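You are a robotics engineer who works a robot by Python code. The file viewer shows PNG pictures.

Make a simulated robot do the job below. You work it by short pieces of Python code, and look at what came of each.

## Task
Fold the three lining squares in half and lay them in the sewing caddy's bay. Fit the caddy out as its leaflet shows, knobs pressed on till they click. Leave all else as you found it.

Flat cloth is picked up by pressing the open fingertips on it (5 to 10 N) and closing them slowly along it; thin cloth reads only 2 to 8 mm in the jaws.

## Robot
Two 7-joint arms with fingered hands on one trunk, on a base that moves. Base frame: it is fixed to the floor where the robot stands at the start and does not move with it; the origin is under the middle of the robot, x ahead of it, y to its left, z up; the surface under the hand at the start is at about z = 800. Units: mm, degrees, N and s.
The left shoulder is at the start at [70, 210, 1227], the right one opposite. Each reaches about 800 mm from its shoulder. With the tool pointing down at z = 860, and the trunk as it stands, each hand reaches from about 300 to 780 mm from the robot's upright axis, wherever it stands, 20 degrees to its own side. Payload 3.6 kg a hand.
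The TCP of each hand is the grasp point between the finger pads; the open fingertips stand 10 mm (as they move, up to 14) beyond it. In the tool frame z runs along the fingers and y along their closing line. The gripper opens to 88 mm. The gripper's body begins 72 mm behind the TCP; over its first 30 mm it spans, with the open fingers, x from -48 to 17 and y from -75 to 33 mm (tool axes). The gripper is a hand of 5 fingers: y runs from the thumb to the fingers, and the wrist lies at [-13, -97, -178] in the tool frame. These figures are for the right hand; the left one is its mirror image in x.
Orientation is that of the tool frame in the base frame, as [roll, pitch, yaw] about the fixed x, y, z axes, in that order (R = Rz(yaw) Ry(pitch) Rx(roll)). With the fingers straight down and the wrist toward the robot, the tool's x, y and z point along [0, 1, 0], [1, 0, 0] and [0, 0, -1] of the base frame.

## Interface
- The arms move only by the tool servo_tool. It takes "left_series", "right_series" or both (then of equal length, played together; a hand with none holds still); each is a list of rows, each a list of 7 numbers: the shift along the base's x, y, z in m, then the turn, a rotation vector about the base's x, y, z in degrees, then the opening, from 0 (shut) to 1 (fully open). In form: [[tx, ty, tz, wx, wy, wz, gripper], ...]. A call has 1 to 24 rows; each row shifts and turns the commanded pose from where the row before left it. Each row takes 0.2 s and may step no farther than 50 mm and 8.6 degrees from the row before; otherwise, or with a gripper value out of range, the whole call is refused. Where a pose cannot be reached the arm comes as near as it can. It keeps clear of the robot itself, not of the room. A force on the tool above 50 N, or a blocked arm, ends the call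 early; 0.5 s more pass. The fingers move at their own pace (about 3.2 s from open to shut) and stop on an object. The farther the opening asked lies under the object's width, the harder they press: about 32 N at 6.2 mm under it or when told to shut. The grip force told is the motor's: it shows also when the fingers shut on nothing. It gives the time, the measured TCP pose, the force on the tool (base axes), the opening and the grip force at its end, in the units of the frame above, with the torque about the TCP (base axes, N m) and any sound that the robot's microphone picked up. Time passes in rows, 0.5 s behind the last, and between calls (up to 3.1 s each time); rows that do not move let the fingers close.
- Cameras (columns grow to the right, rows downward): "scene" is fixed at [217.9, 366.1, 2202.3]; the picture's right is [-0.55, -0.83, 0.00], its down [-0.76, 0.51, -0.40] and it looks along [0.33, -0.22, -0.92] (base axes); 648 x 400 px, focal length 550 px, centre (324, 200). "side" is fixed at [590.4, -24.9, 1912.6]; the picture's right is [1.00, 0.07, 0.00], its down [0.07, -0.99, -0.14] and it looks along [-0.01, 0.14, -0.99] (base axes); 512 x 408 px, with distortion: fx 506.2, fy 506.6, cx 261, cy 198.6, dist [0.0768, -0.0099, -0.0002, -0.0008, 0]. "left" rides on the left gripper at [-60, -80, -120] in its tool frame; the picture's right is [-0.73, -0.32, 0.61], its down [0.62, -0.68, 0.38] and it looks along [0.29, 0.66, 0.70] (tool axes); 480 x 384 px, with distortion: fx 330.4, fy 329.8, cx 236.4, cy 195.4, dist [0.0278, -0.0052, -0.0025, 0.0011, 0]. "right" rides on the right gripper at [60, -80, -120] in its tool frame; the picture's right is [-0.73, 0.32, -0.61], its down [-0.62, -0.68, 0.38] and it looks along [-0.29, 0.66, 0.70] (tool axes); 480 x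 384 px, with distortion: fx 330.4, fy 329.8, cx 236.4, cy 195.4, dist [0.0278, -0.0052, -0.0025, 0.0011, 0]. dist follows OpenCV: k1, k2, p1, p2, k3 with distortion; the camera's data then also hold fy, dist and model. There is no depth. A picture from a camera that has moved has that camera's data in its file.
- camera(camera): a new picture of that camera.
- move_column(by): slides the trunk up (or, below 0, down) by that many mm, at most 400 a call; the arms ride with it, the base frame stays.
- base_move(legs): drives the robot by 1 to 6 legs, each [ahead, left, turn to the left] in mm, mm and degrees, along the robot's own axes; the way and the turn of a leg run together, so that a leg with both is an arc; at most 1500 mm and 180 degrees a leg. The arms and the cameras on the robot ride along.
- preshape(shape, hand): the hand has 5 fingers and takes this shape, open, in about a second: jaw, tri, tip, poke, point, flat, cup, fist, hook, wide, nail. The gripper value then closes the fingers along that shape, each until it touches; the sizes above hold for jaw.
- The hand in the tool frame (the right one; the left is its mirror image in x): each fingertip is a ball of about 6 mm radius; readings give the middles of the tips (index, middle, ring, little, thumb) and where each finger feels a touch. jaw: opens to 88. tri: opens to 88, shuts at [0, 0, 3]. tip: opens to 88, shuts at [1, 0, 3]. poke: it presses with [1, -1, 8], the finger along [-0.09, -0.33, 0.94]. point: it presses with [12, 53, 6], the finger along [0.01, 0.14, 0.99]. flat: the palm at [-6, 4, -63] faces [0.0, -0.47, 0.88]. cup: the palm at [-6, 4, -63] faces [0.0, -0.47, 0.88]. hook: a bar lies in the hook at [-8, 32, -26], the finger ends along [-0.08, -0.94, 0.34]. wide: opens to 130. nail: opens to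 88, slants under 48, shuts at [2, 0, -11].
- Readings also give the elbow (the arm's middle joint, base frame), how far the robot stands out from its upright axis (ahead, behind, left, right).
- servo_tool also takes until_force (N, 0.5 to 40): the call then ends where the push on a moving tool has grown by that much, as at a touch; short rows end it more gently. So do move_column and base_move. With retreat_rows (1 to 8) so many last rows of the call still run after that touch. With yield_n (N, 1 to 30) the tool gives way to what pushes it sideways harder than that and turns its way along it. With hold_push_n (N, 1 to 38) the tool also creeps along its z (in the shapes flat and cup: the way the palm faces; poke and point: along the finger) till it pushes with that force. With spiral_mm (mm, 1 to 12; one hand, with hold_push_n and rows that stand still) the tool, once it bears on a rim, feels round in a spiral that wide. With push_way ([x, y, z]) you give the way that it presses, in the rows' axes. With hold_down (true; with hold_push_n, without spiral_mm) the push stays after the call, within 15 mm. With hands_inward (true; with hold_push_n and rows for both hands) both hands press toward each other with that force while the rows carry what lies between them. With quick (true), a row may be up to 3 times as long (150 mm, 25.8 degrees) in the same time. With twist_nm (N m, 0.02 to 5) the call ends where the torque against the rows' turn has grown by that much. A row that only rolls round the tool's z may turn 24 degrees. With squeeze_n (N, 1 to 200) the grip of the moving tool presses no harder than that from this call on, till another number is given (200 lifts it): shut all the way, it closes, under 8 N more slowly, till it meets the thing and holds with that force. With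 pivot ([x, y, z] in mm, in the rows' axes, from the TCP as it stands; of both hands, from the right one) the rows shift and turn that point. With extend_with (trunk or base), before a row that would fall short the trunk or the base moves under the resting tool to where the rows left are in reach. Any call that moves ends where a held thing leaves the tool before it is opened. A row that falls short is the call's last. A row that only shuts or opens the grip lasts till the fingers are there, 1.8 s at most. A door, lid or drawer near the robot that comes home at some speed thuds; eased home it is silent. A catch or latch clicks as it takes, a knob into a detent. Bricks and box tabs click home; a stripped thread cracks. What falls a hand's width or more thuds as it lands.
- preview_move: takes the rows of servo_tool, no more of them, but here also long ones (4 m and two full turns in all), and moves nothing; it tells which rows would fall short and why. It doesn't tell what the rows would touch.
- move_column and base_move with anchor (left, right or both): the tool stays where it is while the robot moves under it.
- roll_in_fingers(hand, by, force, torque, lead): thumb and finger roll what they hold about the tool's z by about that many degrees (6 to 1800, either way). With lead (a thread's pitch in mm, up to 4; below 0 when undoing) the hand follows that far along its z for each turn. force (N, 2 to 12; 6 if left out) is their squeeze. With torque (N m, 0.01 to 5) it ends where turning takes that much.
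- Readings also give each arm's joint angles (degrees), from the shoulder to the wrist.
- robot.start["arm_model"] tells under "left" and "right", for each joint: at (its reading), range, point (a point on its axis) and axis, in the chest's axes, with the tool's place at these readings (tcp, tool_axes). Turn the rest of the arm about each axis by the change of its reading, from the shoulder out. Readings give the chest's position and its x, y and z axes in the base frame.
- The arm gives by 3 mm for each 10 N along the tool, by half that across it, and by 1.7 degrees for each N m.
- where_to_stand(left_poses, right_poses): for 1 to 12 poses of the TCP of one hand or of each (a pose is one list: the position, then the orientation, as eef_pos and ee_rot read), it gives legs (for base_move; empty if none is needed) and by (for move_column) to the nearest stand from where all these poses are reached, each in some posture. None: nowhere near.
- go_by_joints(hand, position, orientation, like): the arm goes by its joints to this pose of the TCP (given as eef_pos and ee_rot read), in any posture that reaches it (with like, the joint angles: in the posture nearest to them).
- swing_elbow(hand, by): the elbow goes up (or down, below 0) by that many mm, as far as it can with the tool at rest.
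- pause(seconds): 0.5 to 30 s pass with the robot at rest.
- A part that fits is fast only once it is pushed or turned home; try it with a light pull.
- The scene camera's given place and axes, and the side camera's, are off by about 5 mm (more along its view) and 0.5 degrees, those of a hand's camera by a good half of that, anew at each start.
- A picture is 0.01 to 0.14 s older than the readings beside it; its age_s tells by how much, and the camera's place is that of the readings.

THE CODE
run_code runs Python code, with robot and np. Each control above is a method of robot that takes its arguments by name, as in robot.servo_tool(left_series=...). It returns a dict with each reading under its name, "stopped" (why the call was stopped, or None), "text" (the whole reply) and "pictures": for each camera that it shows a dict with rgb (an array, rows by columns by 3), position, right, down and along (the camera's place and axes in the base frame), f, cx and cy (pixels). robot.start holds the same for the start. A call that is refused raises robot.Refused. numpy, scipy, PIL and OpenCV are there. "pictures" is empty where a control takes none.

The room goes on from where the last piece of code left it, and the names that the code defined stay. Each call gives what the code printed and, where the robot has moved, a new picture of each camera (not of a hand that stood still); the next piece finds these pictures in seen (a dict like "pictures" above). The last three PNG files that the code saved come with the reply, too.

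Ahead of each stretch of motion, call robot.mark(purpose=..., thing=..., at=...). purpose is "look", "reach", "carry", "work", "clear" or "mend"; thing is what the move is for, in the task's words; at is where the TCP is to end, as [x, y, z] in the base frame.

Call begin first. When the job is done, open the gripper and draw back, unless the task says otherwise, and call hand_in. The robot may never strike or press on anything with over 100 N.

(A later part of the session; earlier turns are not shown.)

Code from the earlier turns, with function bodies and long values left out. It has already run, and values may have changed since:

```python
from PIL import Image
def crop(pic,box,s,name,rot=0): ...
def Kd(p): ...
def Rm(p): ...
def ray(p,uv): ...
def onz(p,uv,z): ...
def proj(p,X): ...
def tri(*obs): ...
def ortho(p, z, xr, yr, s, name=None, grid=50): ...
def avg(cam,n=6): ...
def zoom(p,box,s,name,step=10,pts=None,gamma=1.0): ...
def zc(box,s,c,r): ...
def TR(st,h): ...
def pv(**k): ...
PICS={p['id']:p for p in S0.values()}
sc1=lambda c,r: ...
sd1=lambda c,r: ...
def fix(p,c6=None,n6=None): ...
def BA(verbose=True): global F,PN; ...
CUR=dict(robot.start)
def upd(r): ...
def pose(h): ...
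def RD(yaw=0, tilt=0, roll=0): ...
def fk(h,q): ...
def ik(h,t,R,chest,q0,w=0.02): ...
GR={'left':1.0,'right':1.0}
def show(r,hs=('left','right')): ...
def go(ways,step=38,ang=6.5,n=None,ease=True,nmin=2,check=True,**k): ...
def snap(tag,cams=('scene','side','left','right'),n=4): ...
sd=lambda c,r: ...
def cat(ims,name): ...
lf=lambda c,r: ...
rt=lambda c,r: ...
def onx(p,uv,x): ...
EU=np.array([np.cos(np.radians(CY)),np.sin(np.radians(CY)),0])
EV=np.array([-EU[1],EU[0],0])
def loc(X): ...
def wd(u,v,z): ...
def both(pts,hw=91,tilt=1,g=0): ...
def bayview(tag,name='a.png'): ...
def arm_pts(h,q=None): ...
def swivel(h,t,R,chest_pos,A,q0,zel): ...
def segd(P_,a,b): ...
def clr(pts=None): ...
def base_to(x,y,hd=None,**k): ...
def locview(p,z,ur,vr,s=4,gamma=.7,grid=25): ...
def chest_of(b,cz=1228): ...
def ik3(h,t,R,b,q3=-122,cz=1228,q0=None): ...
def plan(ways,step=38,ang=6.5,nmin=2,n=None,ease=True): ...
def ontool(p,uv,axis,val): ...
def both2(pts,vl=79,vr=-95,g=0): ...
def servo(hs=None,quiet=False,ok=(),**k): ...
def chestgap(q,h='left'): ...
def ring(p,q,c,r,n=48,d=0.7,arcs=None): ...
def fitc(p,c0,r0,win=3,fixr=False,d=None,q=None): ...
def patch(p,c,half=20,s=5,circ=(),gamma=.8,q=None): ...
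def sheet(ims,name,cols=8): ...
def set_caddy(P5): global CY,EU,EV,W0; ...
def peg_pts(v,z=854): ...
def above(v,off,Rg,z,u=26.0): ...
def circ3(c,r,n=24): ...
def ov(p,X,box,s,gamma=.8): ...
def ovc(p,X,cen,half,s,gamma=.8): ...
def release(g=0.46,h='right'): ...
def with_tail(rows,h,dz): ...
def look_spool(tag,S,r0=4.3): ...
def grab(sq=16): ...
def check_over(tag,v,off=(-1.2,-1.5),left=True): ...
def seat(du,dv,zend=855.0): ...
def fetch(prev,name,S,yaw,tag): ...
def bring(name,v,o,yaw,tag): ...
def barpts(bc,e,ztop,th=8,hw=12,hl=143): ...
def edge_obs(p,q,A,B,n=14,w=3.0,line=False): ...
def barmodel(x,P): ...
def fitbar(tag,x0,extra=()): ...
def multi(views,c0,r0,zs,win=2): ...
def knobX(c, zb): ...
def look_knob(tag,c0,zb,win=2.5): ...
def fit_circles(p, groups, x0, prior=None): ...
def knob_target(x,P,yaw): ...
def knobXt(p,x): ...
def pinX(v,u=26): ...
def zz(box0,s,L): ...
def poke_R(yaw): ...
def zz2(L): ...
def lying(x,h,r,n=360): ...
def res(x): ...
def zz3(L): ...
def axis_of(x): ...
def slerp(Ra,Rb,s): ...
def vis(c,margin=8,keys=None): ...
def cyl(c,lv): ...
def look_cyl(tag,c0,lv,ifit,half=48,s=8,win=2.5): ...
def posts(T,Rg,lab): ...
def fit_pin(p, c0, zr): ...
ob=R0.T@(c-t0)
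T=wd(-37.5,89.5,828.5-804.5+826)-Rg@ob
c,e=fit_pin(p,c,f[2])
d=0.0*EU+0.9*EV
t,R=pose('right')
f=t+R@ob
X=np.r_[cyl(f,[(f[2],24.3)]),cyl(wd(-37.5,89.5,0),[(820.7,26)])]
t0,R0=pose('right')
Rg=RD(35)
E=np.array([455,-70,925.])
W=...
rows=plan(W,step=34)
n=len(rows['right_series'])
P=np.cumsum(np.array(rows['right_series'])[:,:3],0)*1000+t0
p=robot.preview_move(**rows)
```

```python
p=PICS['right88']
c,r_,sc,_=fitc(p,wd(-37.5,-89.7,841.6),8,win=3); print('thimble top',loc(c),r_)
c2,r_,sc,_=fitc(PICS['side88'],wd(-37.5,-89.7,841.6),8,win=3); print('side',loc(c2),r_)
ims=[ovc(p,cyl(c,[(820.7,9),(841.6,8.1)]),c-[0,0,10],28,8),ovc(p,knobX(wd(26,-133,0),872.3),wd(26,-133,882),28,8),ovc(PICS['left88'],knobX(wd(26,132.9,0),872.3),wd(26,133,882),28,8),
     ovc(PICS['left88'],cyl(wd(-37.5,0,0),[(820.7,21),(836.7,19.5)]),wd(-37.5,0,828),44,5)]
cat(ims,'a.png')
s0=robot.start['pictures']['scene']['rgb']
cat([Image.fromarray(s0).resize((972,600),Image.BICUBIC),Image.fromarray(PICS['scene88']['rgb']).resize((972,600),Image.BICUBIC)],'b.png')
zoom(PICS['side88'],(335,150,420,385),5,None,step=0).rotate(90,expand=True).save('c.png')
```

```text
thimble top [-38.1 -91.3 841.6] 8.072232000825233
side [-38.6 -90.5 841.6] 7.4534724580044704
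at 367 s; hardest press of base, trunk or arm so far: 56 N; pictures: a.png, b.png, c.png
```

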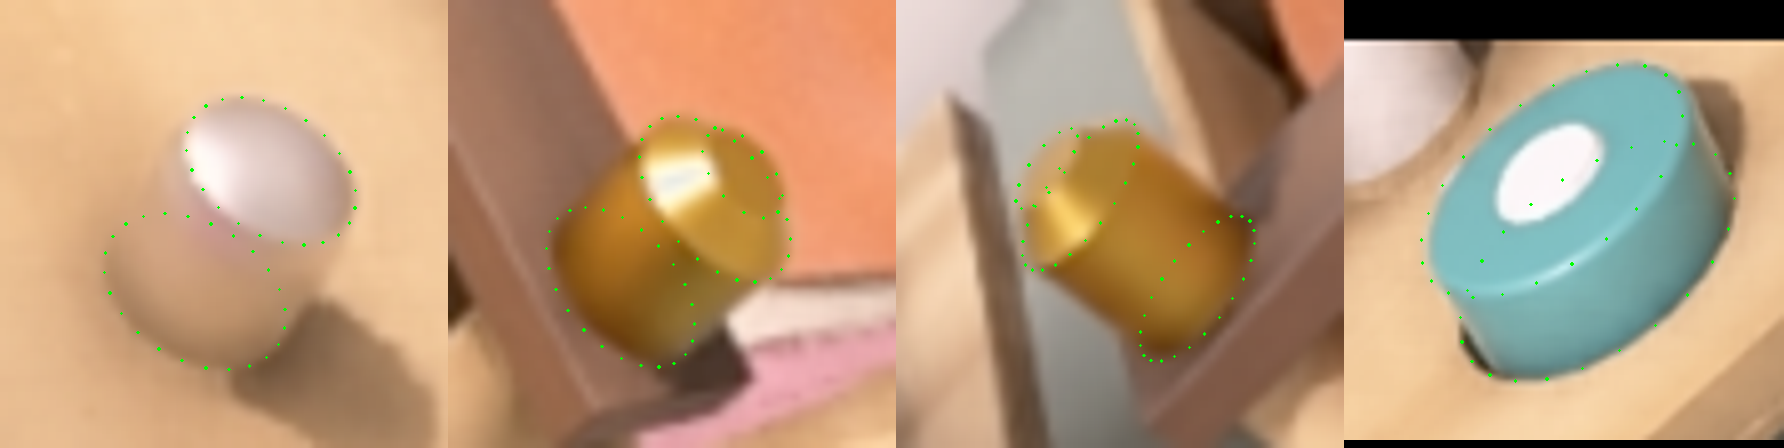

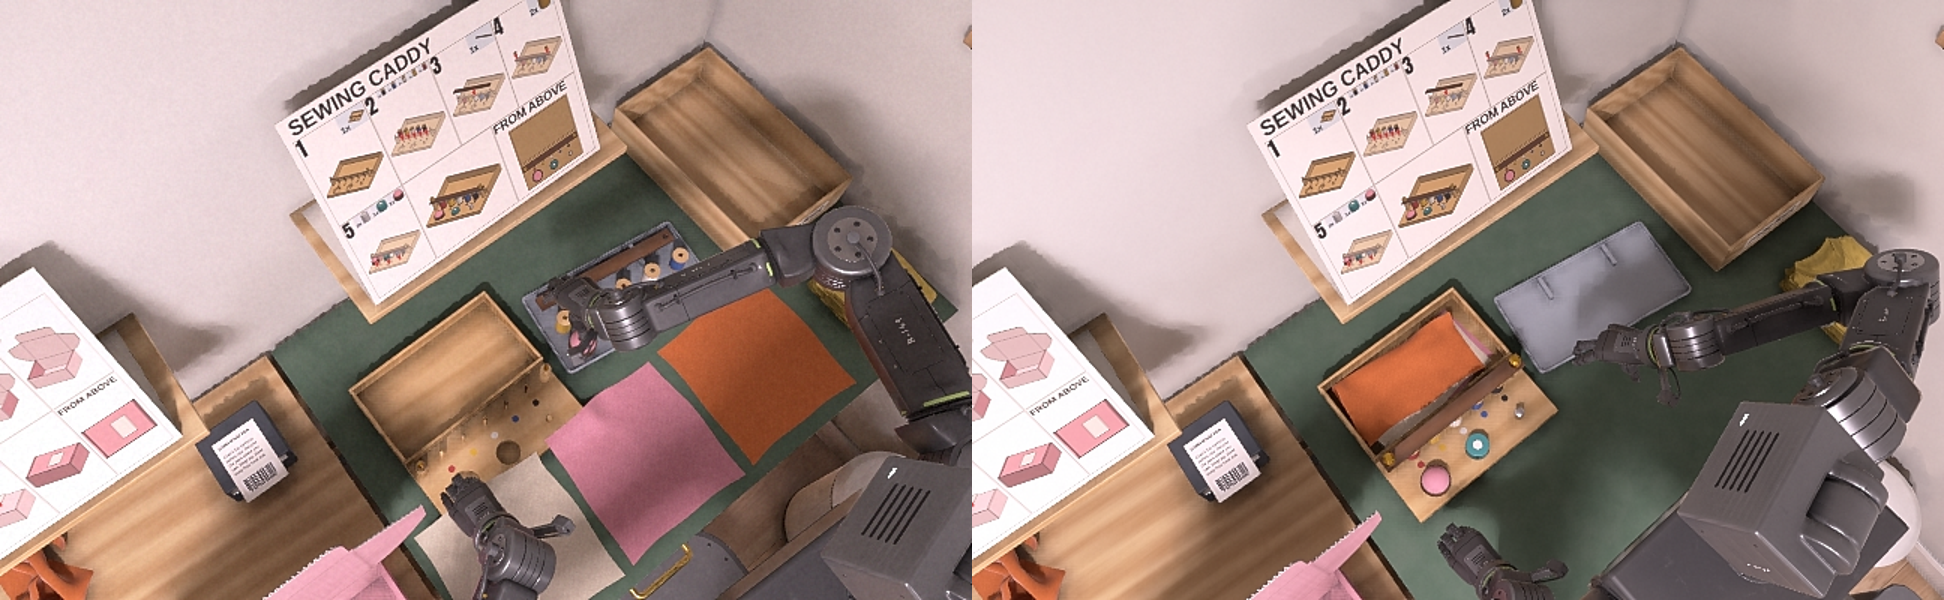

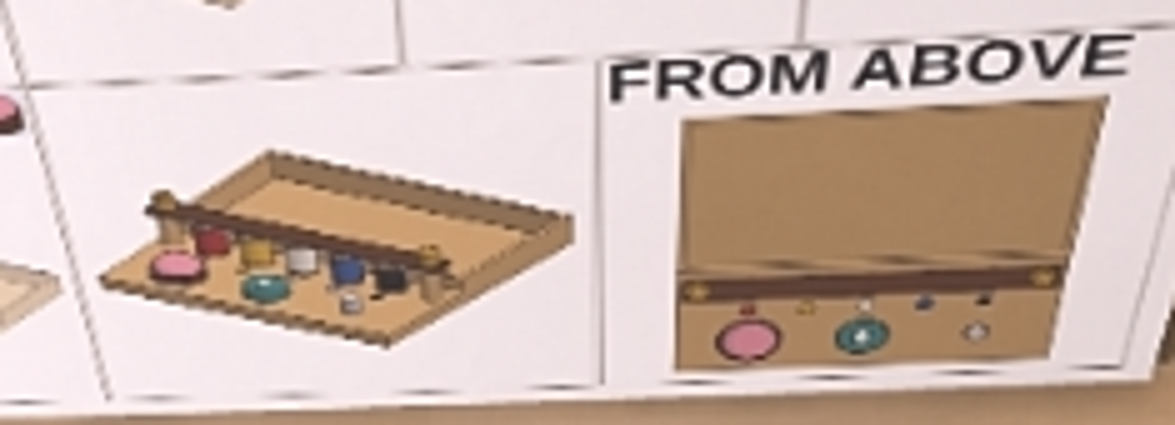

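Request:
hand_in()

```text
Handed in.
```

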